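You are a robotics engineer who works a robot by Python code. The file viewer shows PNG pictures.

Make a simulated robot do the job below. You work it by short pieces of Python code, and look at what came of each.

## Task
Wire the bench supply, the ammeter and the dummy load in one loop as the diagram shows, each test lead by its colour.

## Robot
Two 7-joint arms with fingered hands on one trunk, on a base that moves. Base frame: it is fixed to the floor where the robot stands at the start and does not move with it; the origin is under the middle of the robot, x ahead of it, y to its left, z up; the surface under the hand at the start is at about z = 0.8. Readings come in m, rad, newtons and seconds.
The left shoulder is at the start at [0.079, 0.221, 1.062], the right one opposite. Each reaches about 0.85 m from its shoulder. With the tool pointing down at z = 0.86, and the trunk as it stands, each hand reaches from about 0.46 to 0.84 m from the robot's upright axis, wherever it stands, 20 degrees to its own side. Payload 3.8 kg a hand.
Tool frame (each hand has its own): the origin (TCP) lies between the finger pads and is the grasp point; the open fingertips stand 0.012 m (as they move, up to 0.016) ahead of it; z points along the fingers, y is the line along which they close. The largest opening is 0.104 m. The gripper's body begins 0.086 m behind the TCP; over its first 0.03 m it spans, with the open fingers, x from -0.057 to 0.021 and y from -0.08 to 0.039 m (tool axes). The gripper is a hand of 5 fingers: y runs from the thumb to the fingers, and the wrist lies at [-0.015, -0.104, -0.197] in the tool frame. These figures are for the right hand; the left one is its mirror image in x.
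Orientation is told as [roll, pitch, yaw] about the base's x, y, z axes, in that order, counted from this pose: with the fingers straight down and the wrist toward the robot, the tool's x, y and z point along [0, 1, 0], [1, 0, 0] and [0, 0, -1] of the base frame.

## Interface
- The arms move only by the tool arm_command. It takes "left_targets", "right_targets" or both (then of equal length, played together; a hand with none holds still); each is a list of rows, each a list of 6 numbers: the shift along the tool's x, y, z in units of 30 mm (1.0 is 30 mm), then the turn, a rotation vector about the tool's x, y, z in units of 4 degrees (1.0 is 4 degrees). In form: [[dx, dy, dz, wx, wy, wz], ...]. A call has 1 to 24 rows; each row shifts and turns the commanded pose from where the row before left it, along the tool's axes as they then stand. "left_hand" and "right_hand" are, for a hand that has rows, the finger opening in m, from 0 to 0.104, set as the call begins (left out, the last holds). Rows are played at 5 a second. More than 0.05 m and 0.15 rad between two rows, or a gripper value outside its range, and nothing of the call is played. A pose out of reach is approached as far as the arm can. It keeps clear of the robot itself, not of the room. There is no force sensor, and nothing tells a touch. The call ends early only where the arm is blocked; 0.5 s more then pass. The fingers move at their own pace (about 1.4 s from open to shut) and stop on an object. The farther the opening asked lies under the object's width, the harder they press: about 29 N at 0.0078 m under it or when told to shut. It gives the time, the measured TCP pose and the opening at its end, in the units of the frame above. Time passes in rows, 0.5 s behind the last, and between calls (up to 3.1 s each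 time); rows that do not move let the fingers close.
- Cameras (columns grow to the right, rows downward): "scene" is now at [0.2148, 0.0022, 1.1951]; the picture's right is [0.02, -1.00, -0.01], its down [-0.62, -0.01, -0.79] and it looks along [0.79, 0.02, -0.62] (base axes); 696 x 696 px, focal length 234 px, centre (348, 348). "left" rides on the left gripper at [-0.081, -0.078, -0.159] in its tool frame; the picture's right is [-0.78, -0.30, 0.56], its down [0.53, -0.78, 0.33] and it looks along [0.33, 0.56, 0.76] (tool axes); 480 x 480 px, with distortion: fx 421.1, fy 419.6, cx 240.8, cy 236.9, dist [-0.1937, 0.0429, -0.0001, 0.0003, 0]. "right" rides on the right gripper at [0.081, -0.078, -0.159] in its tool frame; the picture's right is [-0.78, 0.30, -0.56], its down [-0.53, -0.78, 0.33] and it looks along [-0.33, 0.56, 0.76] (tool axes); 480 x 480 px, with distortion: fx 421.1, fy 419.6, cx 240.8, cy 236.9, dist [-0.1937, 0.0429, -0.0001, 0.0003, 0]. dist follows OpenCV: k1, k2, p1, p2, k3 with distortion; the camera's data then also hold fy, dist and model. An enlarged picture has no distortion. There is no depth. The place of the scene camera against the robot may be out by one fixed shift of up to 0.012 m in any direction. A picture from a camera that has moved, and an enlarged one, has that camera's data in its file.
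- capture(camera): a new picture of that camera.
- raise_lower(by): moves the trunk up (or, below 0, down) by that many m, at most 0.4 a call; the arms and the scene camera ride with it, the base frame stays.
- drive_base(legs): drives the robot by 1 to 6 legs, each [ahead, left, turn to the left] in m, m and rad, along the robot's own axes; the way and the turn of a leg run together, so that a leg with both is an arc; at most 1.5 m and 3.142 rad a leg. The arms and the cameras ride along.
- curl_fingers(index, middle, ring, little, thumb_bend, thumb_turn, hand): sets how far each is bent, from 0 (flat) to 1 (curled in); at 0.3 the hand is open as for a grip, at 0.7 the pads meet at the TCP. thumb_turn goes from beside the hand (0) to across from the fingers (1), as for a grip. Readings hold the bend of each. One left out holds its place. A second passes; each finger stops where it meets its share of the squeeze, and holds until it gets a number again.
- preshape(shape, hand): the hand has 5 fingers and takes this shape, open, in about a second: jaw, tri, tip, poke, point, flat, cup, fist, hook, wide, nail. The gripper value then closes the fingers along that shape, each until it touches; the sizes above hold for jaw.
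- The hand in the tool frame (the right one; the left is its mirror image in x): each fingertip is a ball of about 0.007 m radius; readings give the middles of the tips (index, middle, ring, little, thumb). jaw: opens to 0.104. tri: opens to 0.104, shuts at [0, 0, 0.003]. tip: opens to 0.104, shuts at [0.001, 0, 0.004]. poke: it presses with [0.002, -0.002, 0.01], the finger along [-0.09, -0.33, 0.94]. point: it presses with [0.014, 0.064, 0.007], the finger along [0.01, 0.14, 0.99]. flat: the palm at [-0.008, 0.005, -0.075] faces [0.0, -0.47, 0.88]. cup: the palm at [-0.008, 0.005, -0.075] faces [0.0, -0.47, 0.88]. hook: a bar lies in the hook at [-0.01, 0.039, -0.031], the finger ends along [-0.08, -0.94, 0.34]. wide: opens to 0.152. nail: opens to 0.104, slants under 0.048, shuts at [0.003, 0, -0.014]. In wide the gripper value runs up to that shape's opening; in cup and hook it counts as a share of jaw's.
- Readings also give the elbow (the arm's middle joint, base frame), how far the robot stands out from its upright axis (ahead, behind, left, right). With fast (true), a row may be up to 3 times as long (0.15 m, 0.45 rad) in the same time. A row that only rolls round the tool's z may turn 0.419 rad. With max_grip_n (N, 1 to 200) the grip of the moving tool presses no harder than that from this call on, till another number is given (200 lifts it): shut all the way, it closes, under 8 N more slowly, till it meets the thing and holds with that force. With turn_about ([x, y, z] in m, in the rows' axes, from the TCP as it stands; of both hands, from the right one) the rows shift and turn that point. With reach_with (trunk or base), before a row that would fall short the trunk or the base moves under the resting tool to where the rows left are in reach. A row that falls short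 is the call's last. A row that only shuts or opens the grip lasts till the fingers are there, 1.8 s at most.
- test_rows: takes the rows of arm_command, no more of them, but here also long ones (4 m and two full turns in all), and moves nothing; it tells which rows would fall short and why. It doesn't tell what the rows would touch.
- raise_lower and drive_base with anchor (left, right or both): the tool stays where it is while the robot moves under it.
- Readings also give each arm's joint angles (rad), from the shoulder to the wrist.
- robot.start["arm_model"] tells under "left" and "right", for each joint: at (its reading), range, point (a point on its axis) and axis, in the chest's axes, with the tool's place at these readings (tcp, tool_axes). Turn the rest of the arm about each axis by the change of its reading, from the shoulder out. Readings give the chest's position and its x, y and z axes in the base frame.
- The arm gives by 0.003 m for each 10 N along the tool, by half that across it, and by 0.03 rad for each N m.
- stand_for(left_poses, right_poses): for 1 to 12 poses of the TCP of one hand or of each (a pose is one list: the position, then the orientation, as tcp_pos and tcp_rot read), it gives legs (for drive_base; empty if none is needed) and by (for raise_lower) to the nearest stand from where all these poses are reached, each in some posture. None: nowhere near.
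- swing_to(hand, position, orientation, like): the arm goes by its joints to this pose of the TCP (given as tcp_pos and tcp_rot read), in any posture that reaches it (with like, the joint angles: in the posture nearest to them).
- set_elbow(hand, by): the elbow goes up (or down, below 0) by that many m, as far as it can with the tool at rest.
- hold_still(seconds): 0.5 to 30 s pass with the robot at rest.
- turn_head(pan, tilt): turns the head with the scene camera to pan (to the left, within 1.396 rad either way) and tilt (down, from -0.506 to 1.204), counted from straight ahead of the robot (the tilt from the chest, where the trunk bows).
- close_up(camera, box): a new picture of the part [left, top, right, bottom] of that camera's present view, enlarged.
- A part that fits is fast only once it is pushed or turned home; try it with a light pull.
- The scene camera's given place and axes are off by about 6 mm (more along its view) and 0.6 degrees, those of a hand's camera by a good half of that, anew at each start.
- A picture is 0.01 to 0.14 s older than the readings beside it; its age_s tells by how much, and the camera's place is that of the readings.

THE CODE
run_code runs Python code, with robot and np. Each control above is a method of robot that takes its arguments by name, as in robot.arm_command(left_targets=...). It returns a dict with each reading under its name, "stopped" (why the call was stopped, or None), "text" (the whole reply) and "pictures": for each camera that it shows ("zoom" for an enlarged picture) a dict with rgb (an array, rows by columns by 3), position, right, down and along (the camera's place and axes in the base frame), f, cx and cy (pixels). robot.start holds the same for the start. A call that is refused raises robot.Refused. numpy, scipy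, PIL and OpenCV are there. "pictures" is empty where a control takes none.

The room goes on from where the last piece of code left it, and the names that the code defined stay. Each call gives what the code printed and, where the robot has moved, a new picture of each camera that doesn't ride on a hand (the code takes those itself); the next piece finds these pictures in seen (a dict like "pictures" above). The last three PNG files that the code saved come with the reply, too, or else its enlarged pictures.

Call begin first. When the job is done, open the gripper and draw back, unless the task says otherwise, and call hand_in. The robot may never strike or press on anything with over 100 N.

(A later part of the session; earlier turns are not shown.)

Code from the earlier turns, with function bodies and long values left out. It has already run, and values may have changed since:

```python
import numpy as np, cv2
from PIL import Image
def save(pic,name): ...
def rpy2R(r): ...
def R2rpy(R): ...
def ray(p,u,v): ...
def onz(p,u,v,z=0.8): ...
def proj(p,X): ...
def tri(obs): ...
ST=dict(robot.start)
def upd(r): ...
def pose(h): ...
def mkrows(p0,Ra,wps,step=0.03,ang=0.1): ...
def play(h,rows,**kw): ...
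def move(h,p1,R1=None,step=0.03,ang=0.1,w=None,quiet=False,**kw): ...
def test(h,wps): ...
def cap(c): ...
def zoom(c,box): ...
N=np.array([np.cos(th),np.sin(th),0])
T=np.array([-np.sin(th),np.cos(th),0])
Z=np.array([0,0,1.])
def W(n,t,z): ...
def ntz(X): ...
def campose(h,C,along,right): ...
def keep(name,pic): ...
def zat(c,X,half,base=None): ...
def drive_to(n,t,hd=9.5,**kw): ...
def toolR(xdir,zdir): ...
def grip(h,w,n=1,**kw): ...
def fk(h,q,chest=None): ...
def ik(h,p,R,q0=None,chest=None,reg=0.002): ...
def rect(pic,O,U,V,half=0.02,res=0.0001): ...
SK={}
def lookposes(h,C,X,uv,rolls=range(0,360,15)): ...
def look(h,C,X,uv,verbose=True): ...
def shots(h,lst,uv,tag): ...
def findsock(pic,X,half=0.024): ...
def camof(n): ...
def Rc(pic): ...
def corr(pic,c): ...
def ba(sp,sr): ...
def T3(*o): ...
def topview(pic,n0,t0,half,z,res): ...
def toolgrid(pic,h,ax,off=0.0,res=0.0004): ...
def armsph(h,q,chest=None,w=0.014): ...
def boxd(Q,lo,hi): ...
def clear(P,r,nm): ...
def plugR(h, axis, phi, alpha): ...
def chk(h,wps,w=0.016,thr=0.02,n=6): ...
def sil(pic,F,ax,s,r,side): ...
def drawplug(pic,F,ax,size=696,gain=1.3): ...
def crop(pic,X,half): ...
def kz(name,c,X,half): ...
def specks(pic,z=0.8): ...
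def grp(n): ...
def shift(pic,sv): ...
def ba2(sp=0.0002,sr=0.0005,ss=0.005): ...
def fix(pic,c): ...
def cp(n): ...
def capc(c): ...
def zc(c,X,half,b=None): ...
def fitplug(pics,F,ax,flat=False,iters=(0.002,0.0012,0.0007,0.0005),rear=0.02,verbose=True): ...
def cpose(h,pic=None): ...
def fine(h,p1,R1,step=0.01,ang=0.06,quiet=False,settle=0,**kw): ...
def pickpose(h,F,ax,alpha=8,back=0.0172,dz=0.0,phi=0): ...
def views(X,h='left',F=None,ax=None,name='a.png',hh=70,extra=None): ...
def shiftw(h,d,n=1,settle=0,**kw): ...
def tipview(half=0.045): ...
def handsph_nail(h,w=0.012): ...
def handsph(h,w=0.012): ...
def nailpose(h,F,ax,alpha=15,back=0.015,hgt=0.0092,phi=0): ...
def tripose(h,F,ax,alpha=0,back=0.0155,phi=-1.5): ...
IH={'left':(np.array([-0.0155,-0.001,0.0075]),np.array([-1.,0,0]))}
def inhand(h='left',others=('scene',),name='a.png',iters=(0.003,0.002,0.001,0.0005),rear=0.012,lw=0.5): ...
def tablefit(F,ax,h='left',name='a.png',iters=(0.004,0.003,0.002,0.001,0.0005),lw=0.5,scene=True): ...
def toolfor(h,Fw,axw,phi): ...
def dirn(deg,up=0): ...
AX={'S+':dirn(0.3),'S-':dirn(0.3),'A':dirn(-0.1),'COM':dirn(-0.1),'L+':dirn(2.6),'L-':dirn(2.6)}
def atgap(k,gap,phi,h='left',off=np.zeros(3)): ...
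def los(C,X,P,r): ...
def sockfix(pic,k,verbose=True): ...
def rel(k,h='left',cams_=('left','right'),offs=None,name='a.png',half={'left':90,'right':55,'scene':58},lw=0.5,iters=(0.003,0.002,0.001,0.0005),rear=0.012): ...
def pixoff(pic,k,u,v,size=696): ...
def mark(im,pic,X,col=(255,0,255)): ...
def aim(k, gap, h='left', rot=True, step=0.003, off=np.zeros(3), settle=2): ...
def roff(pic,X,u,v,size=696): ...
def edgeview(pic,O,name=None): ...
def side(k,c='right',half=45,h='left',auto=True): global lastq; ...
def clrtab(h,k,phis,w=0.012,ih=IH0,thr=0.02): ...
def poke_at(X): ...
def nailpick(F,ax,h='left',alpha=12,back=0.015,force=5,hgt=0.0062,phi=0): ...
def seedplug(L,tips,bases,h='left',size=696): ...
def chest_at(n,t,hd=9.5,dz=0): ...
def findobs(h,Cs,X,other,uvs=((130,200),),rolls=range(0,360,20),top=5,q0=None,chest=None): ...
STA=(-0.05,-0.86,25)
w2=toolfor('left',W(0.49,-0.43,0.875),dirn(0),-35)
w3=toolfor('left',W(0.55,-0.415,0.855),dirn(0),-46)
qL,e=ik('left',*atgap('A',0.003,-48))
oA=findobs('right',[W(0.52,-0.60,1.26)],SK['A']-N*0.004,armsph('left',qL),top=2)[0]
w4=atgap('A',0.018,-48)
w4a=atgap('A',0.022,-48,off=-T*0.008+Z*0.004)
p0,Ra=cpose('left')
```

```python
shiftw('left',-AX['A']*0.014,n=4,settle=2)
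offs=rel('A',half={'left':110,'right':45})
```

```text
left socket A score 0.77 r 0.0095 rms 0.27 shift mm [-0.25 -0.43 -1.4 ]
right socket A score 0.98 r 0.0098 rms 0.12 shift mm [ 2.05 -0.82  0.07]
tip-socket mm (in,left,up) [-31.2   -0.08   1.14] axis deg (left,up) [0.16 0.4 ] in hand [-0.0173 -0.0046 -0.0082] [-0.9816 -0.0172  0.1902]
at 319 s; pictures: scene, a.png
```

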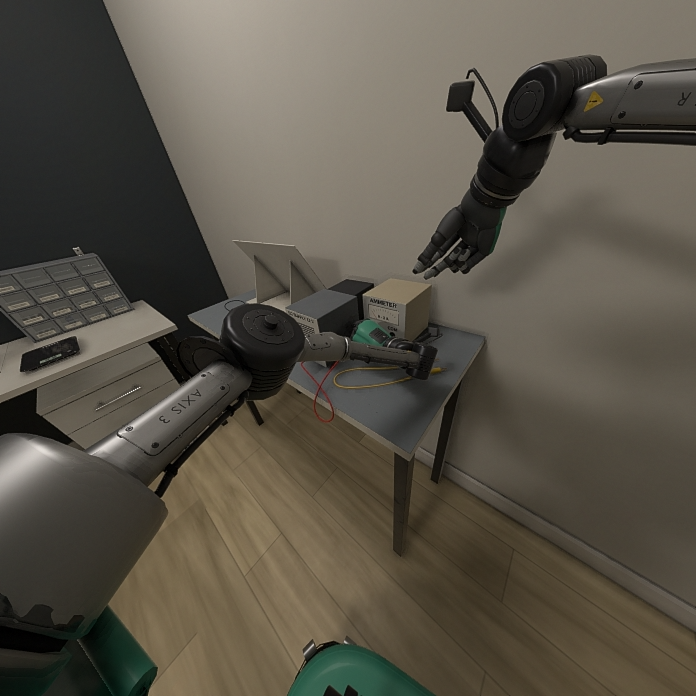

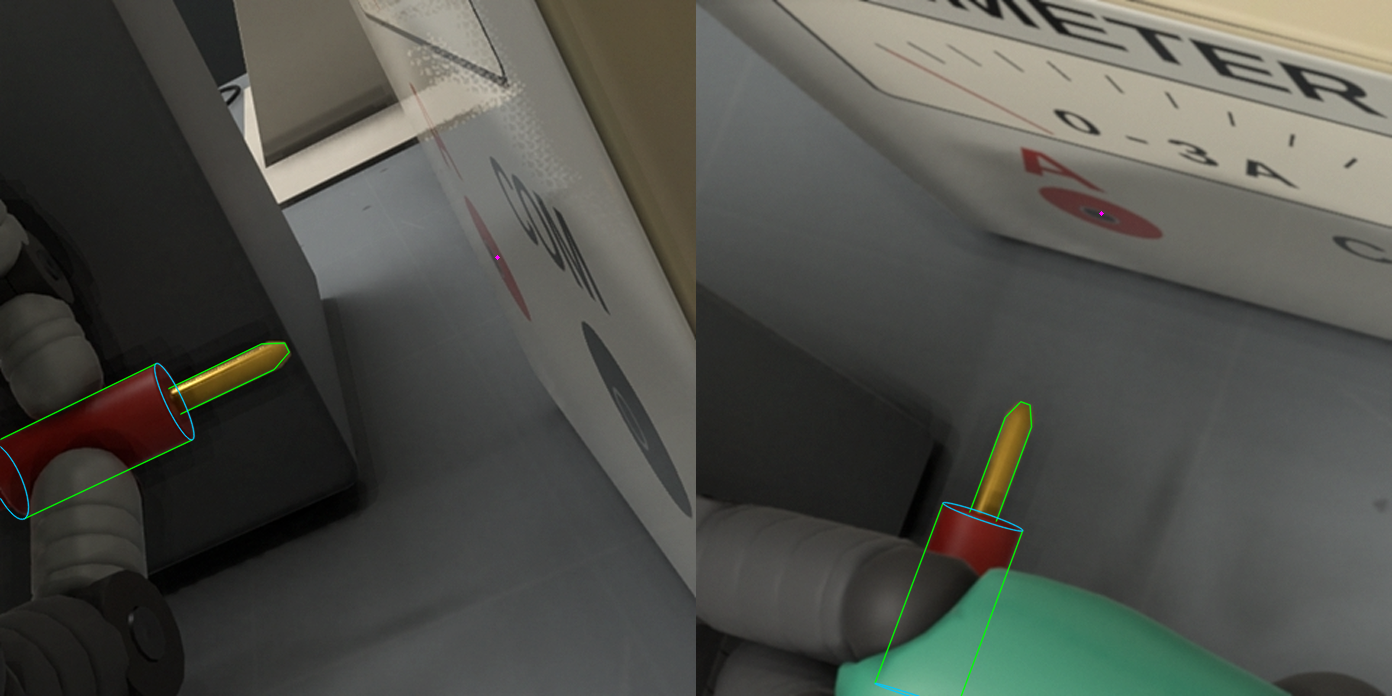

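```python
def side(k,c='right',half=45,h='left',scale=True):
    q=zc(c,SK[k]-AX[k]*0.015,half)
    if c=='scene':q=crop(q,SK[k]-AX[k]*0.015,120)
    if 'ref' in offs and offs['ref'][0]==c:
        ref=offs['ref'][1]
        for key in('position','right','down','along'):q[key]=ref[key]
    else: q['position']=q['position']+offs.get(c,np.zeros(3));offs['ref']=(c,q)
    d=q['position']-SK[k];d-=AX[k]*(d@AX[k]);d/=np.linalg.norm(d);V=np.cross(AX[k],d)
    if V[2]>0:V=-V
    res=0.0001;im=np.clip(rect(q,SK[k]-AX[k]*0.015,AX[k],V,0.035,res)*1.3,0,255).astype(np.uint8);kk=350
    for s in range(-45,20,5):
        x=int(kk+(s+15)*10);cv2.line(im,(x,kk-100),(x,kk-80 if s else kk+100),(0,255,0),1);cv2.putText(im,str(s),(x-10,kk-105),0,0.4,(0,255,0),1)
    cv2.line(im,(0,kk),(700,kk),(0,255,255),1)
    return im[180:520]
def st(h='left'):print(ST[h+'_width'],ST[h+'_fingertips'][0],ST[h+'_fingertips'][4],ntz(cpose(h)[0]))
def sheet(ims,name='a.png'):
    ims=list(ims)
    if len(ims)>2:
        if len(ims)%2:ims.append(np.zeros_like(ims[0]))
        Image.fromarray(np.vstack([np.hstack(ims[i:i+2]) for i in range(0,len(ims),2)])).save(name)
    else:Image.fromarray(np.hstack(ims)).save(name)
ims=[side('A')];st()
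shiftw('left',AX['A']*0.028-Z*0.0011,n=8,settle=2);ims.append(side('A'));st()
sheet(ims)
o=rel('A',offs={'left':np.zeros(3)},half={'left':90,'right':45},name='b.png')
```

```text
0.0047 [-0.0042, 0.008, -0.0128] [-0.0034, -0.0131, -0.0152] [ 0.5508 -0.3808  0.8354]
0.0043 [-0.0046, 0.0079, -0.0127] [-0.0009, -0.0131, -0.0156] [ 0.5775 -0.3817  0.8341]
right socket A score 0.97 r 0.0098 rms 0.12 shift mm [ 2.07 -0.82  0.07]
tip-socket mm (in,left,up) [-6.27 -3.47 -2.52] axis deg (left,up) [-0.88 -7.82] in hand [-0.0161 -0.0059 -0.0103] [-0.9535 -0.1354  0.2692]
at 321 s; pictures: scene, a.png, b.png
```

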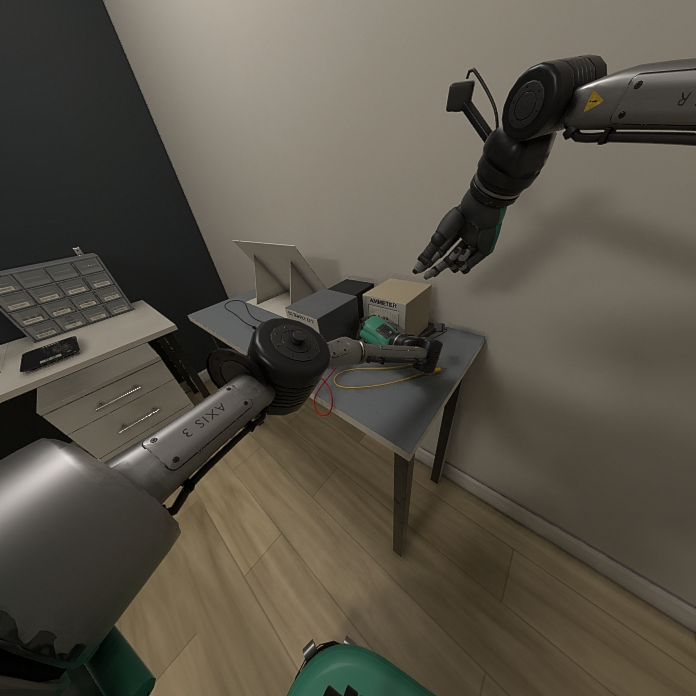

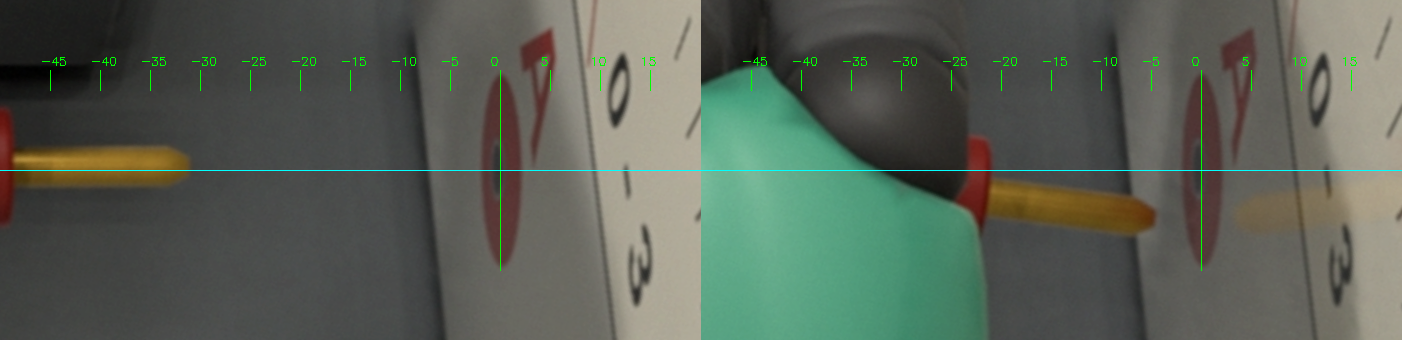

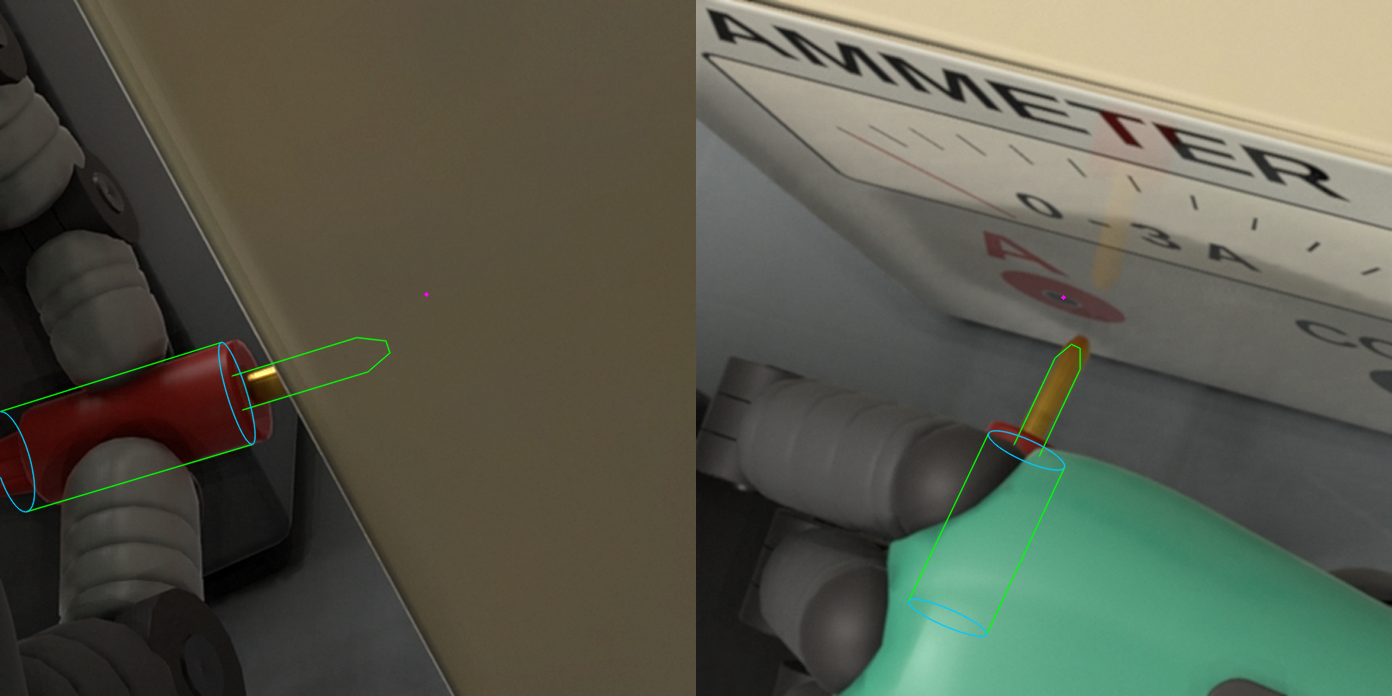

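```python
shiftw('left',-AX['A']*0.030,n=8,settle=2);st()
IH['left']=(np.array([-0.018,-0.005,-0.0085]),np.array([-0.97,-0.14,0.2]))
o=rel('A',half={'left':110,'right':45},iters=(0.002,0.0015,0.001,0.0005))
upd(robot.hold_still(seconds=8));st()
o=rel('A',half={'left':110,'right':45},iters=(0.002,0.0015,0.001,0.0005))
save(zc('right',W(0.45,-0.40,0.82),130),'b.png')
```

```text
0.0047 [-0.0043, 0.0083, -0.0138] [-0.0031, -0.0132, -0.0152] [ 0.5481 -0.3823  0.8332]
left socket A score 0.78 r 0.0099 rms 0.19 shift mm [ 0.2  -0.24 -0.73]
right socket A score 0.98 r 0.0098 rms 0.1 shift mm [ 2.09 -0.82  0.08]
tip-socket mm (in,left,up) [-32.98  -5.75   0.55] axis deg (left,up) [-16.44   4.67] in hand [-0.0189 -0.0038 -0.0073] [-0.9846 -0.1556 -0.0799]
0.0048 [-0.0043, 0.0083, -0.0138] [-0.0031, -0.0132, -0.0152] [ 0.5481 -0.3823  0.8332]
left socket A score 0.77 r 0.0099 rms 0.19 shift mm [ 0.27 -0.26 -0.76]
right socket A score 0.98 r 0.0098 rms 0.11 shift mm [ 2.07 -0.83  0.07]
tip-socket mm (in,left,up) [-32.93  -5.65   0.85] axis deg (left,up) [-16.29   5.28] in hand [-0.0189 -0.0037 -0.0073] [-0.9857 -0.1457 -0.0851]
at 332 s; pictures: scene, a.png, b.png
```

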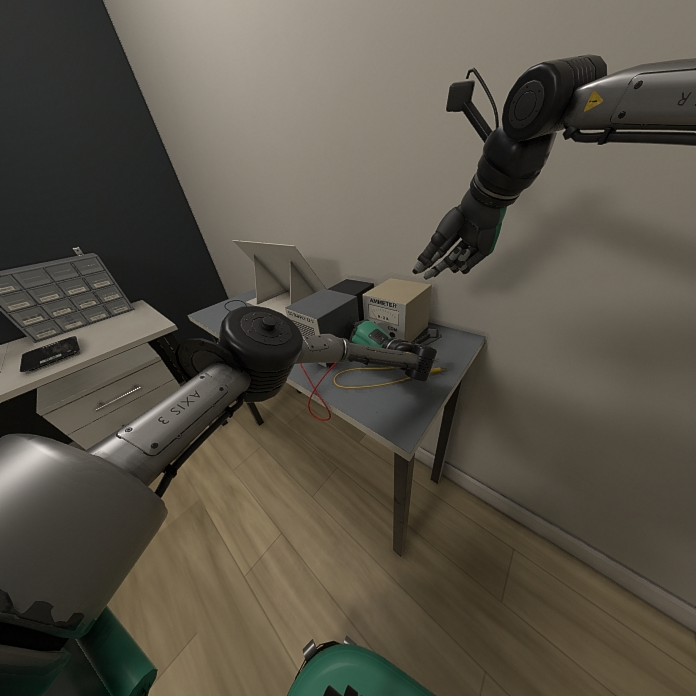

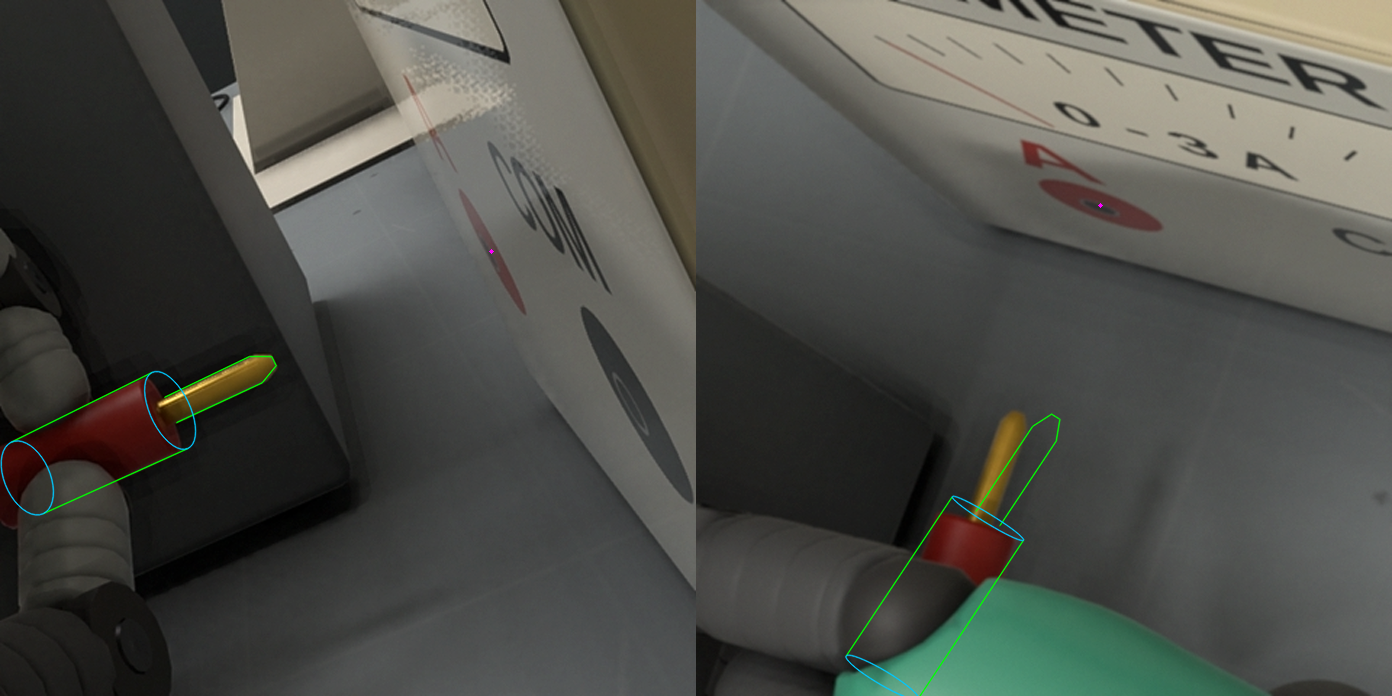

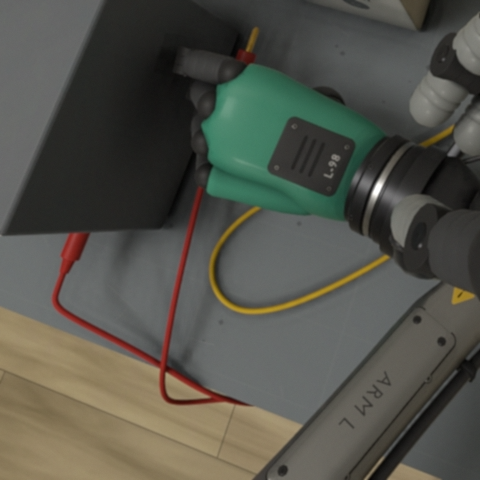

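```python
IH['left']=(np.array([-0.0175,-0.004,-0.0083]),np.array([-0.9816,-0.02,0.19]))
RobsA=pose('right')
move('right',RobsA[0]+Z*0.12-T*0.15-N*0.05,RobsA[1])
w5=toolfor('left',W(0.565,-0.425,0.86),dirn(0),-45)
w6=toolfor('left',W(0.565,-0.43,0.99),dirn(0,15),-40)
w7=toolfor('left',W(0.615,-0.43,1.01),dirn(0,20),-40)
chk('left',[w5,w6,w7],w=0.007,thr=0.03)
```

```text
right at [ 0.5866 -0.633   1.1861] err [ 0.0003  0.0005 -0.0014] rot err deg [ 0.02 -0.11 -0.11] w 0.0204
chk {'table': (0.0192, 'thumb'), 'supply': (0.0127, 'index')} q [ 2.    0.26 -1.95  1.05  0.53 -1.78  2.31]
at 333 s; pictures: scene
```

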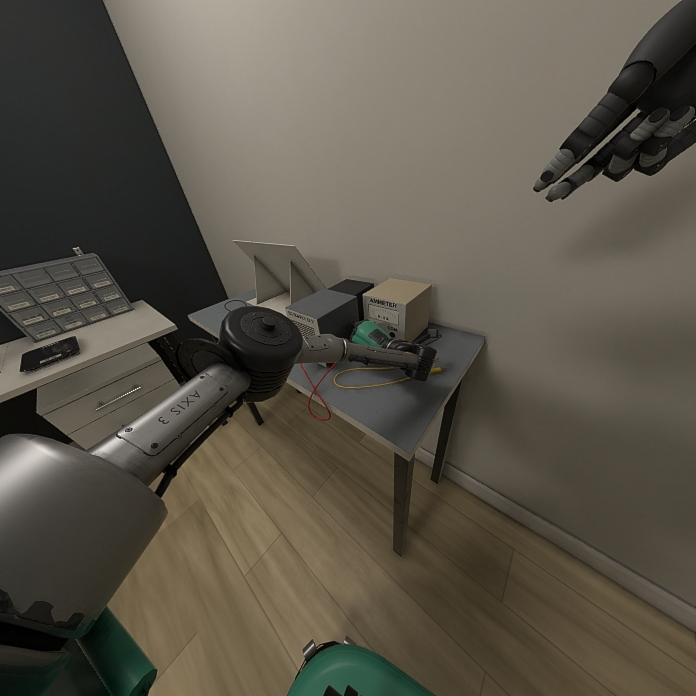

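```python
w6=toolfor('left',W(0.51,-0.43,1.0),dirn(0,15),-35)
move('left',*w5,step=0.008,ang=0.05);move('left',*w6,step=0.012,ang=0.05);st()
a=zc('scene',W(0.38,-0.38,0.82),90);b=zc('right',W(0.40,-0.40,0.82),110)
Image.fromarray(np.hstack([a['rgb'],cv2.resize(b['rgb'],(696,696))])).save('a.png')
```

```text
left at [ 0.6101 -0.3181  0.8554] err [-0.0001 -0.0002  0.0009] rot err deg [0.53 0.19 0.04] w 0.0048
left at [ 0.558  -0.3327  0.9874] err [-0.0013 -0.0001 -0.0015] rot err deg [-0.42 -0.17  0.07] w 0.0046
0.0046 [-0.0043, 0.0083, -0.0138] [-0.0031, -0.0132, -0.0152] [ 0.4948 -0.4208  0.9876]
at 338 s; pictures: scene, a.png
```

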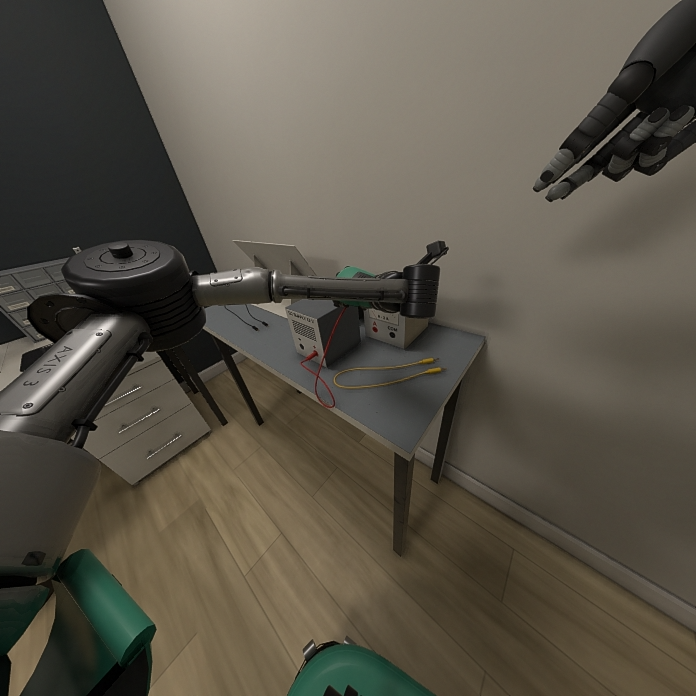

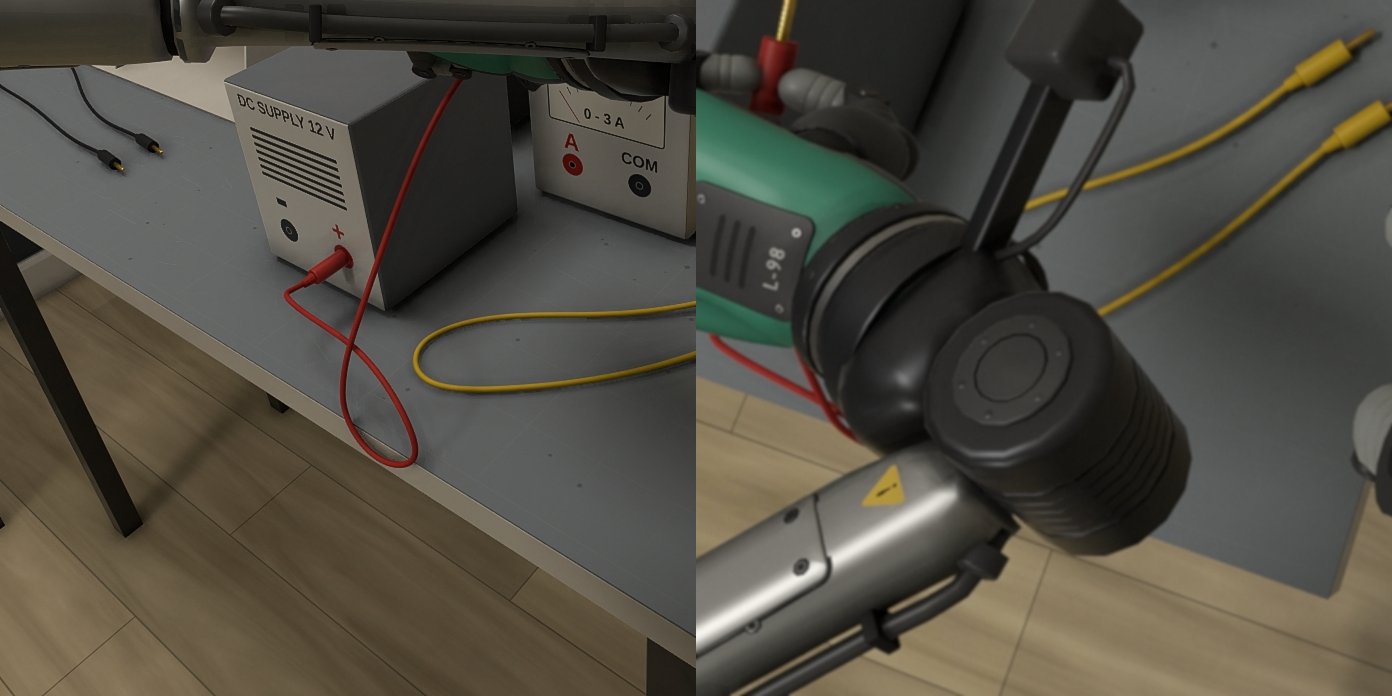

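```python
w7=toolfor('left',W(0.595,-0.425,1.01),dirn(0,20),-38)
move('left',*w7,step=0.01,ang=0.05);st()
a=zc('scene',W(0.42,-0.40,0.84),90)
w8=toolfor('left',W(0.565,-0.425,0.97),dirn(0,5),-42)
chk('left',[w8,w5],w=0.007)
move('left',*w8,step=0.01,ang=0.05);move('left',*w5,step=0.012,ang=0.05);st()
move('right',*RobsA)
b=zc('right',W(0.45,-0.40,0.82),130)
Image.fromarray(np.hstack([a['rgb'],cv2.resize(b['rgb'],(696,696))])).save('b.png')
o=rel('A',half={'left':120,'right':50},iters=(0.003,0.002,0.001,0.0005))
```

```text
left at [ 0.6442 -0.3125  0.9988] err [0.0011 0.0007 0.0005] rot err deg [ 0.05  0.11 -0.11] w 0.0046
0.0046 [-0.0043, 0.0083, -0.0138] [-0.0031, -0.0132, -0.0152] [ 0.5829 -0.4138  1.0002]
chk {} q [ 1.81  0.27 -2.06  1.12  0.52 -1.85  2.23]
left at [ 0.6114 -0.3193  0.9628] err [ 0.0006 -0.0012  0.0002] rot err deg [ 0.15 -0.13  0.39] w 0.0045
left at [ 0.6099 -0.3176  0.8545] err [-0.0003  0.0003  0.    ] rot err deg [-0.13  0.02 -0.46] w 0.0045
0.0045 [-0.0047, 0.0076, -0.0127] [-0.002, -0.0132, -0.0149] [ 0.5495 -0.4148  0.855 ]
right at [ 0.6112 -0.4775  1.0688] err [ 0.0003 -0.0002  0.0013] rot err deg [0. 0. 0.] w 0.0204
left socket A score 0.93 r 0.0097 rms 0.21 shift mm [-0.08 -0.27 -0.66]
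right socket A score 0.97 r 0.0095 rms 0.1 shift mm [ 0.05 -0.34 -0.15]
tip-socket mm (in,left,up) [-32.75 -30.47  20.04] axis deg (left,up) [ 0.14 -1.38] in hand [-0.0165 -0.0027 -0.0055] [-0.9765 -0.0281  0.2136]
at 346 s; pictures: scene, b.png, a.png
```

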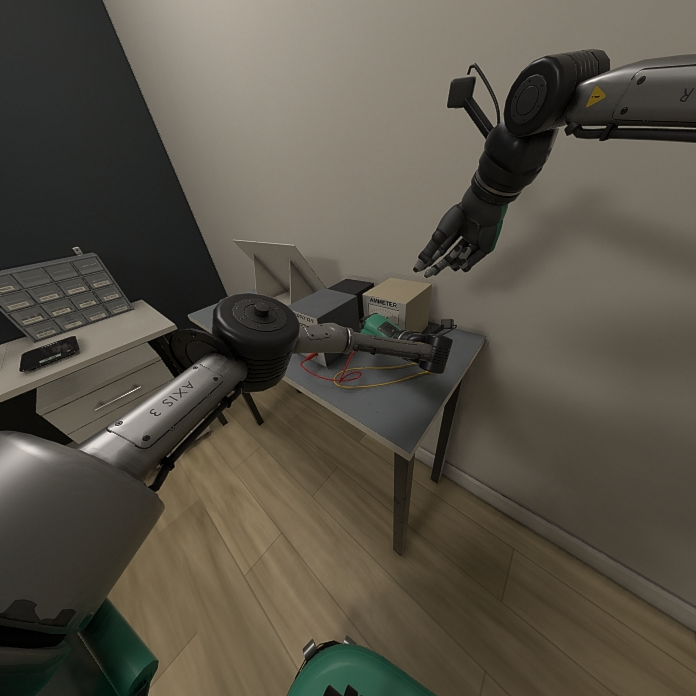

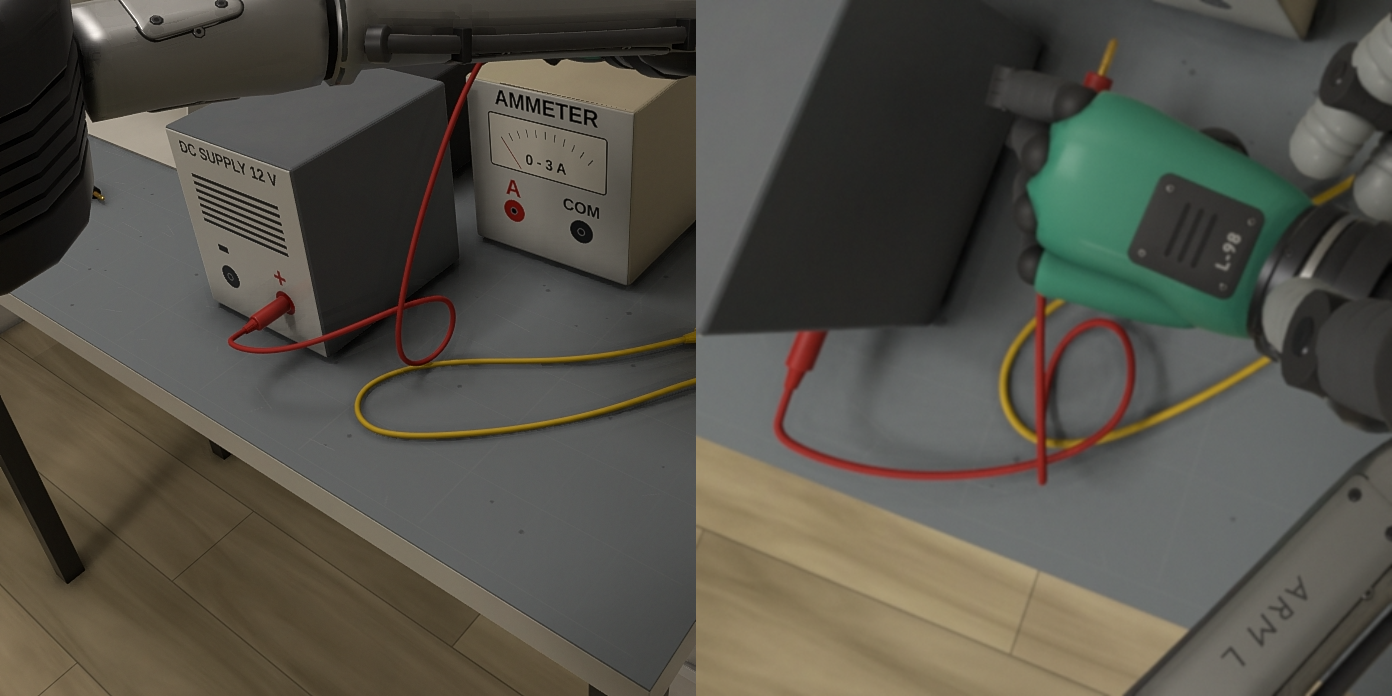

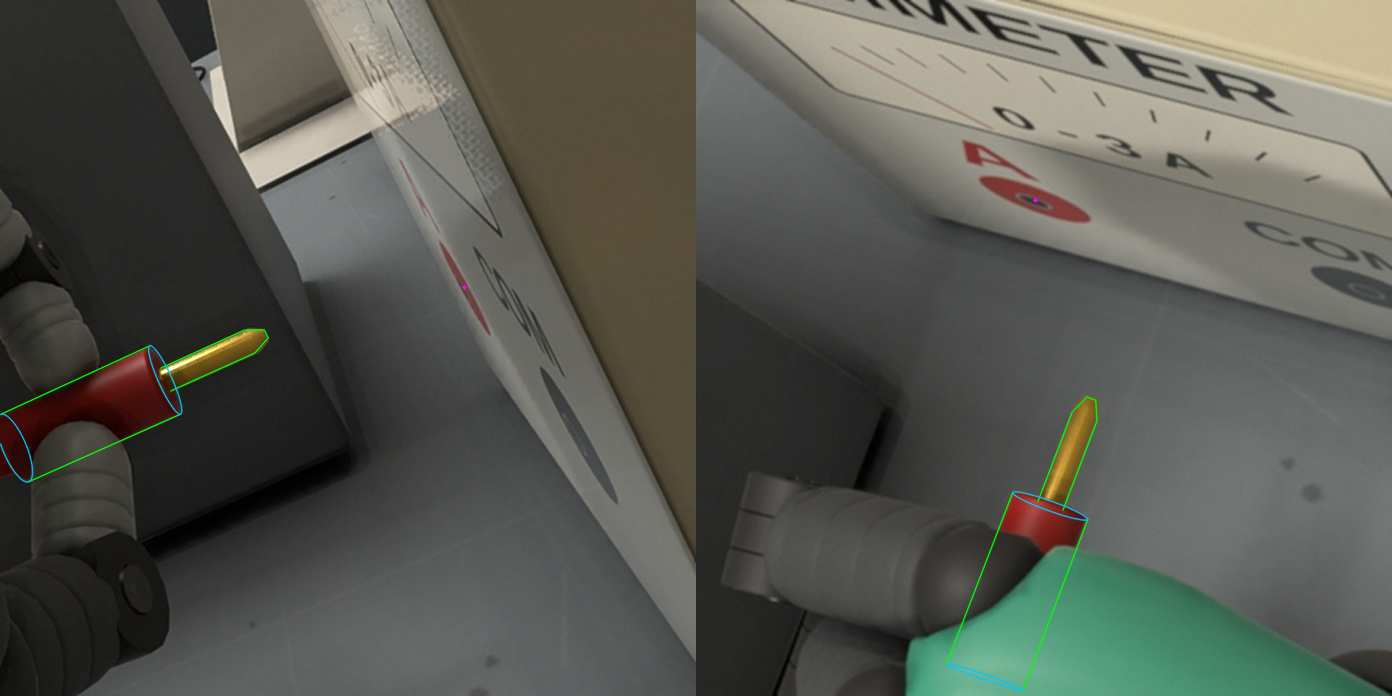

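```python
w4=atgap('A',0.033,-48);w4a=atgap('A',0.033,-48,off=-T*0.008+Z*0.004)
chk('left',[w4a,w4],w=0.007)
p0,Ra=cpose('left')
play('left',mkrows(p0,Ra,[w4a],0.008,0.03)+mkrows(*w4a,[w4],0.003)+[[0.]*6]*2)
offs=rel('A',half={'left':110,'right':45})
```

```text
chk {'table': (0.0152, 'wrist'), 'supply': (0.0095, 'index')} q [ 1.78  0.29 -2.13  1.08  0.48 -1.79  2.28]
left socket A score 0.78 r 0.0101 rms 0.16 shift mm [ 0.72 -0.58 -1.66]
right socket A score 0.98 r 0.0097 rms 0.08 shift mm [1.21 0.52 0.53]
tip-socket mm (in,left,up) [-33.47   0.19  -0.44] axis deg (left,up) [-0.13 -0.39] in hand [-0.0175 -0.0044 -0.0064] [-0.9769 -0.0385  0.2102]
at 348 s; pictures: scene, a.png
```

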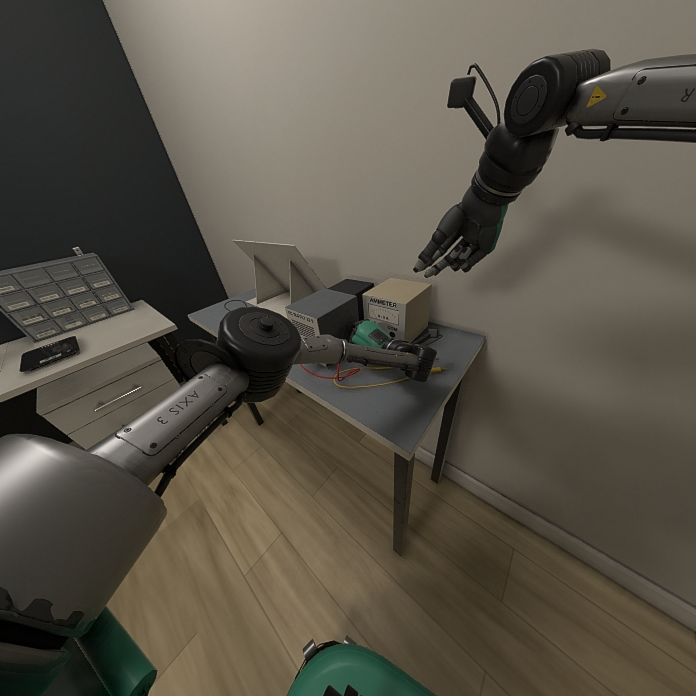

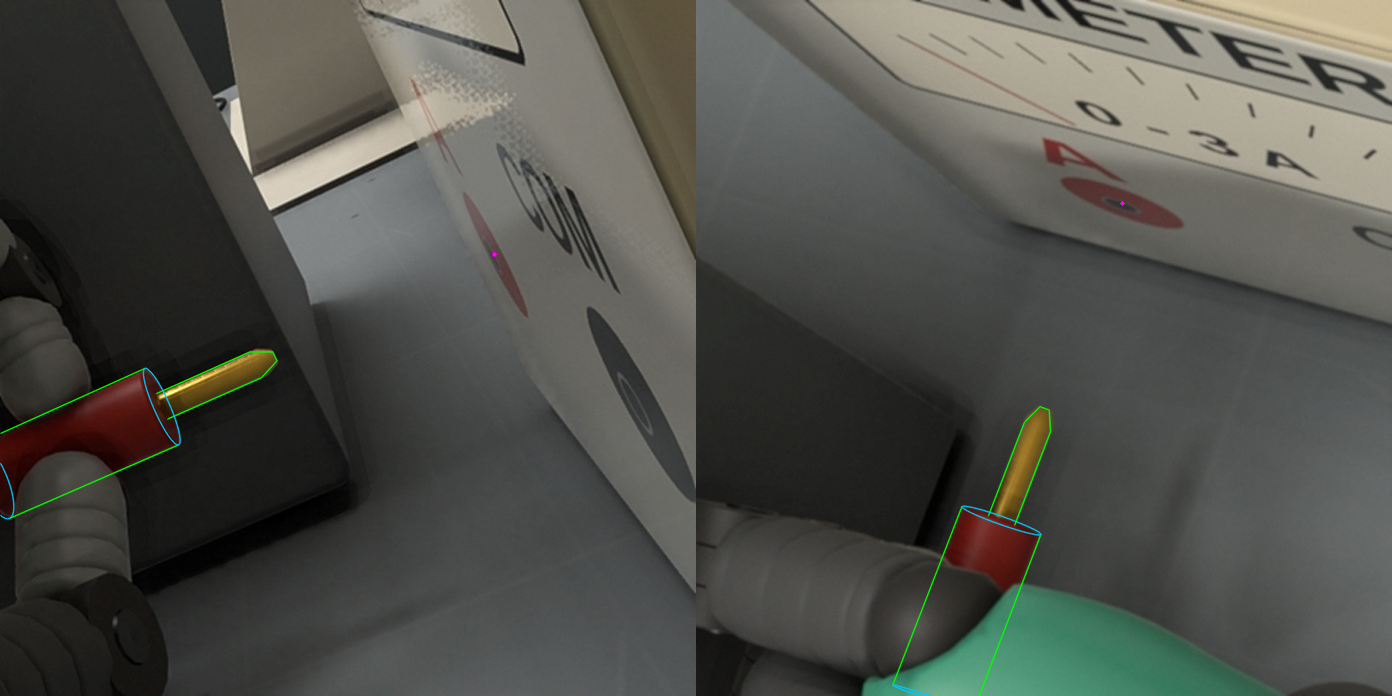

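```python
ims=[side('A')];st()
shiftw('left',AX['A']*0.0305+Z*0.0004-T*0.0002,n=10,settle=2);ims.append(side('A'));st()
sheet(ims)
o=rel('A',offs={'left':np.zeros(3)},half={'left':90,'right':45},name='b.png',iters=(0.0015,0.001,0.0005))
```

```text
0.0045 [-0.0047, 0.0076, -0.0127] [-0.002, -0.0132, -0.0149] [ 0.5481 -0.3817  0.8349]
0.0045 [-0.0047, 0.0076, -0.0127] [-0.002, -0.0132, -0.0149] [ 0.5783 -0.3828  0.8351]
right socket A score 0.97 r 0.0097 rms 0.07 shift mm [1.17 0.66 0.59]
tip-socket mm (in,left,up) [-3.91 -1.47  1.92] axis deg (left,up) [-0.43  0.28] in hand [-0.0173 -0.0033 -0.0082] [-0.9791 -0.0327  0.2007]
at 351 s; pictures: scene, a.png, b.png
```

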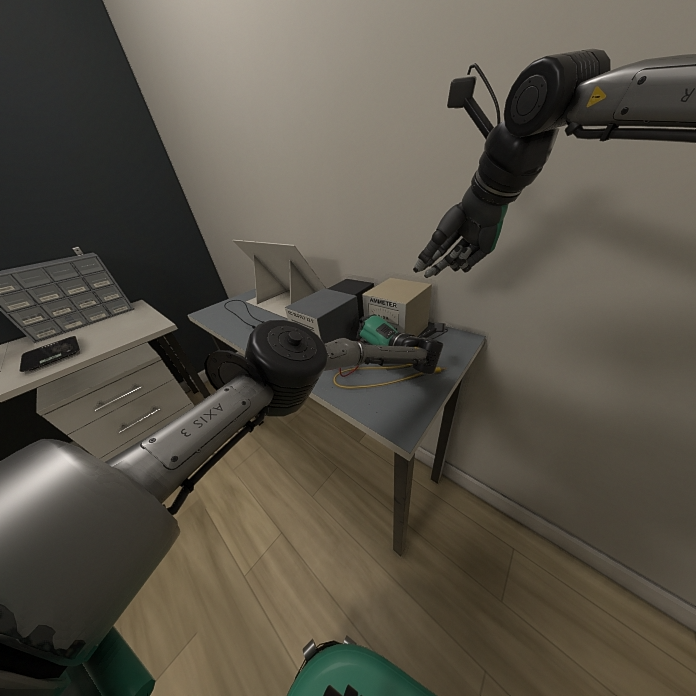

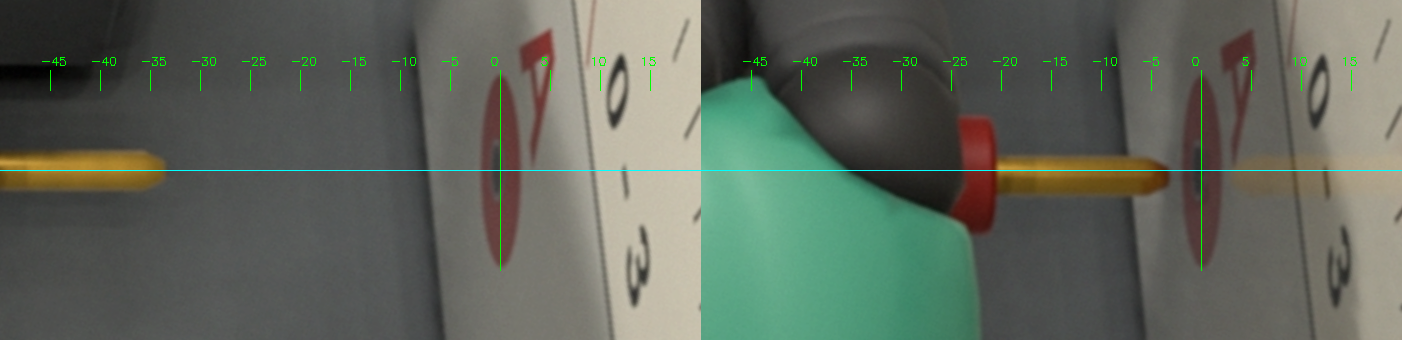

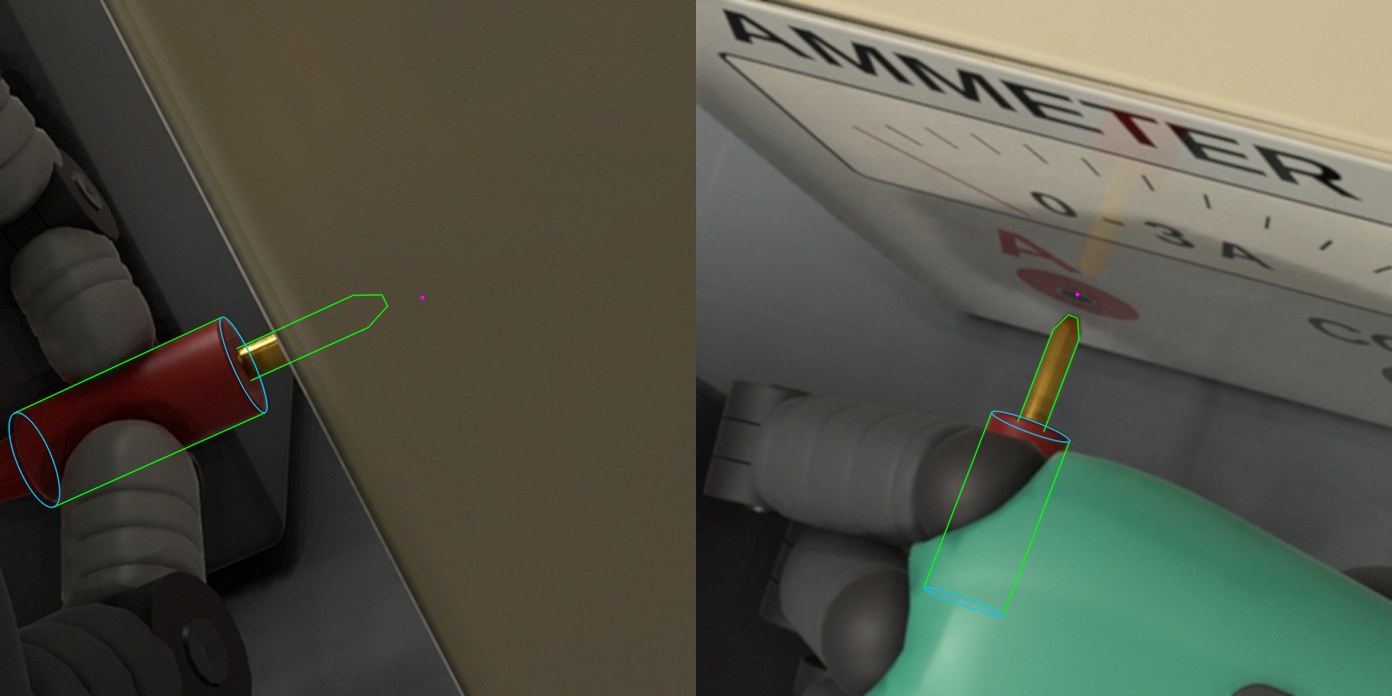

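```python
shiftw('left',T*0.0008+AX['A']*0.001,n=1,settle=2);ims=[side('A')]
for d in(0.004,0.004,0.004):
    shiftw('left',AX['A']*d,n=3,settle=2);ims.append(side('A'));st()
sheet(ims)
```

```text
0.0045 [-0.0047, 0.0076, -0.0127] [-0.002, -0.0132, -0.0149] [ 0.5833 -0.3822  0.8342]
0.0045 [-0.0047, 0.0076, -0.0127] [-0.002, -0.0132, -0.0149] [ 0.5867 -0.3815  0.835 ]
0.0036 [-0.0047, 0.0076, -0.0127] [-0.0025, -0.0123, -0.0148] [ 0.5901 -0.3834  0.8357]
at 355 s; pictures: scene, a.png
```

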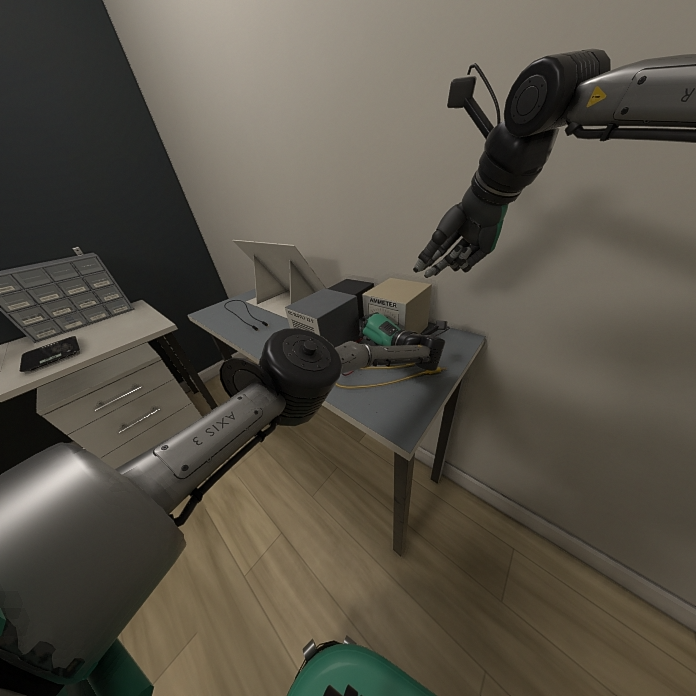

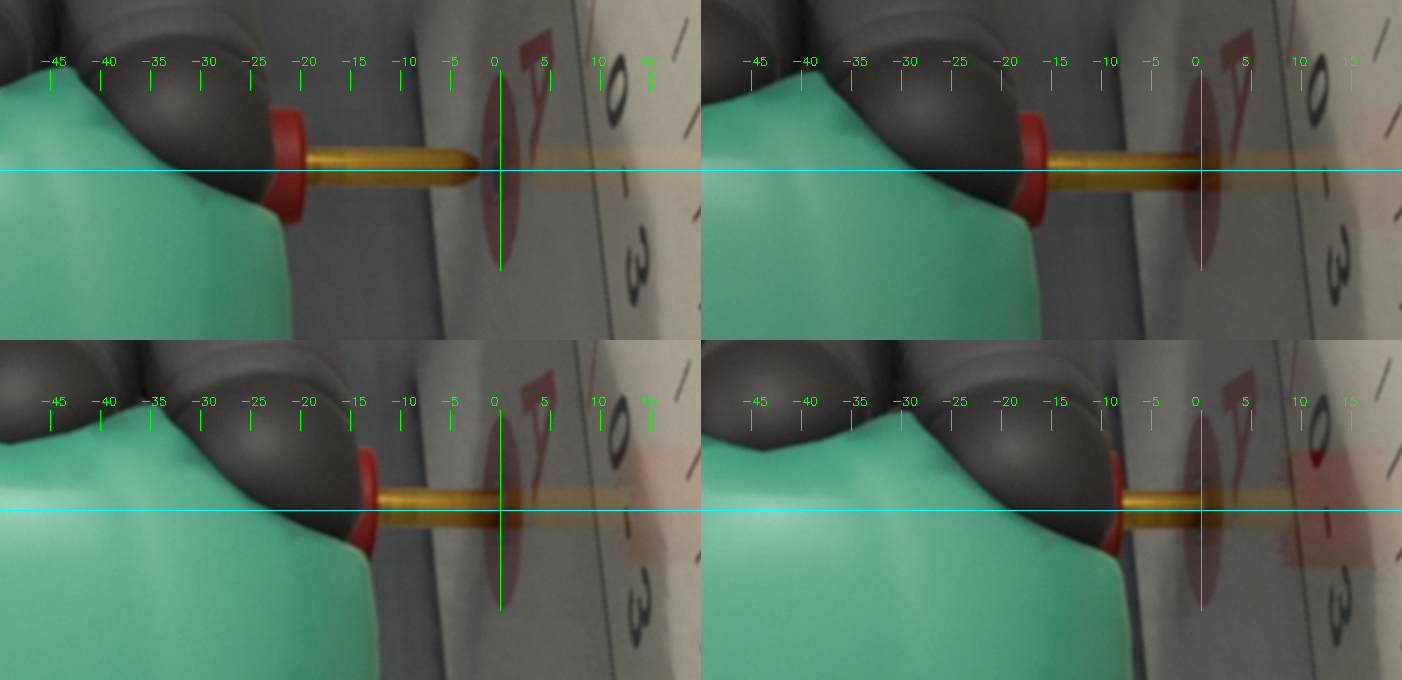

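```python
grip('left',0.0,n=3,max_grip_n=26);ims=[side('A')];st()
for d in(0.004,0.003,0.003):
    shiftw('left',AX['A']*d,n=3,settle=3);ims.append(side('A'));st()
sheet(ims)
```

```text
0.0034 [-0.0047, 0.0076, -0.0127] [-0.0025, -0.0123, -0.0148] [ 0.59   -0.3831  0.8356]
0.0033 [-0.0047, 0.0076, -0.0127] [-0.0025, -0.0123, -0.0148] [ 0.5938 -0.3829  0.8345]
0.0028 [-0.0036, 0.007, -0.0132] [-0.0003, -0.0124, -0.0151] [ 0.5968 -0.3817  0.8345]
0.0025 [-0.0036, 0.007, -0.0132] [-0.0003, -0.0124, -0.0151] [ 0.6006 -0.3822  0.8352]
at 359 s; pictures: scene, a.png
```

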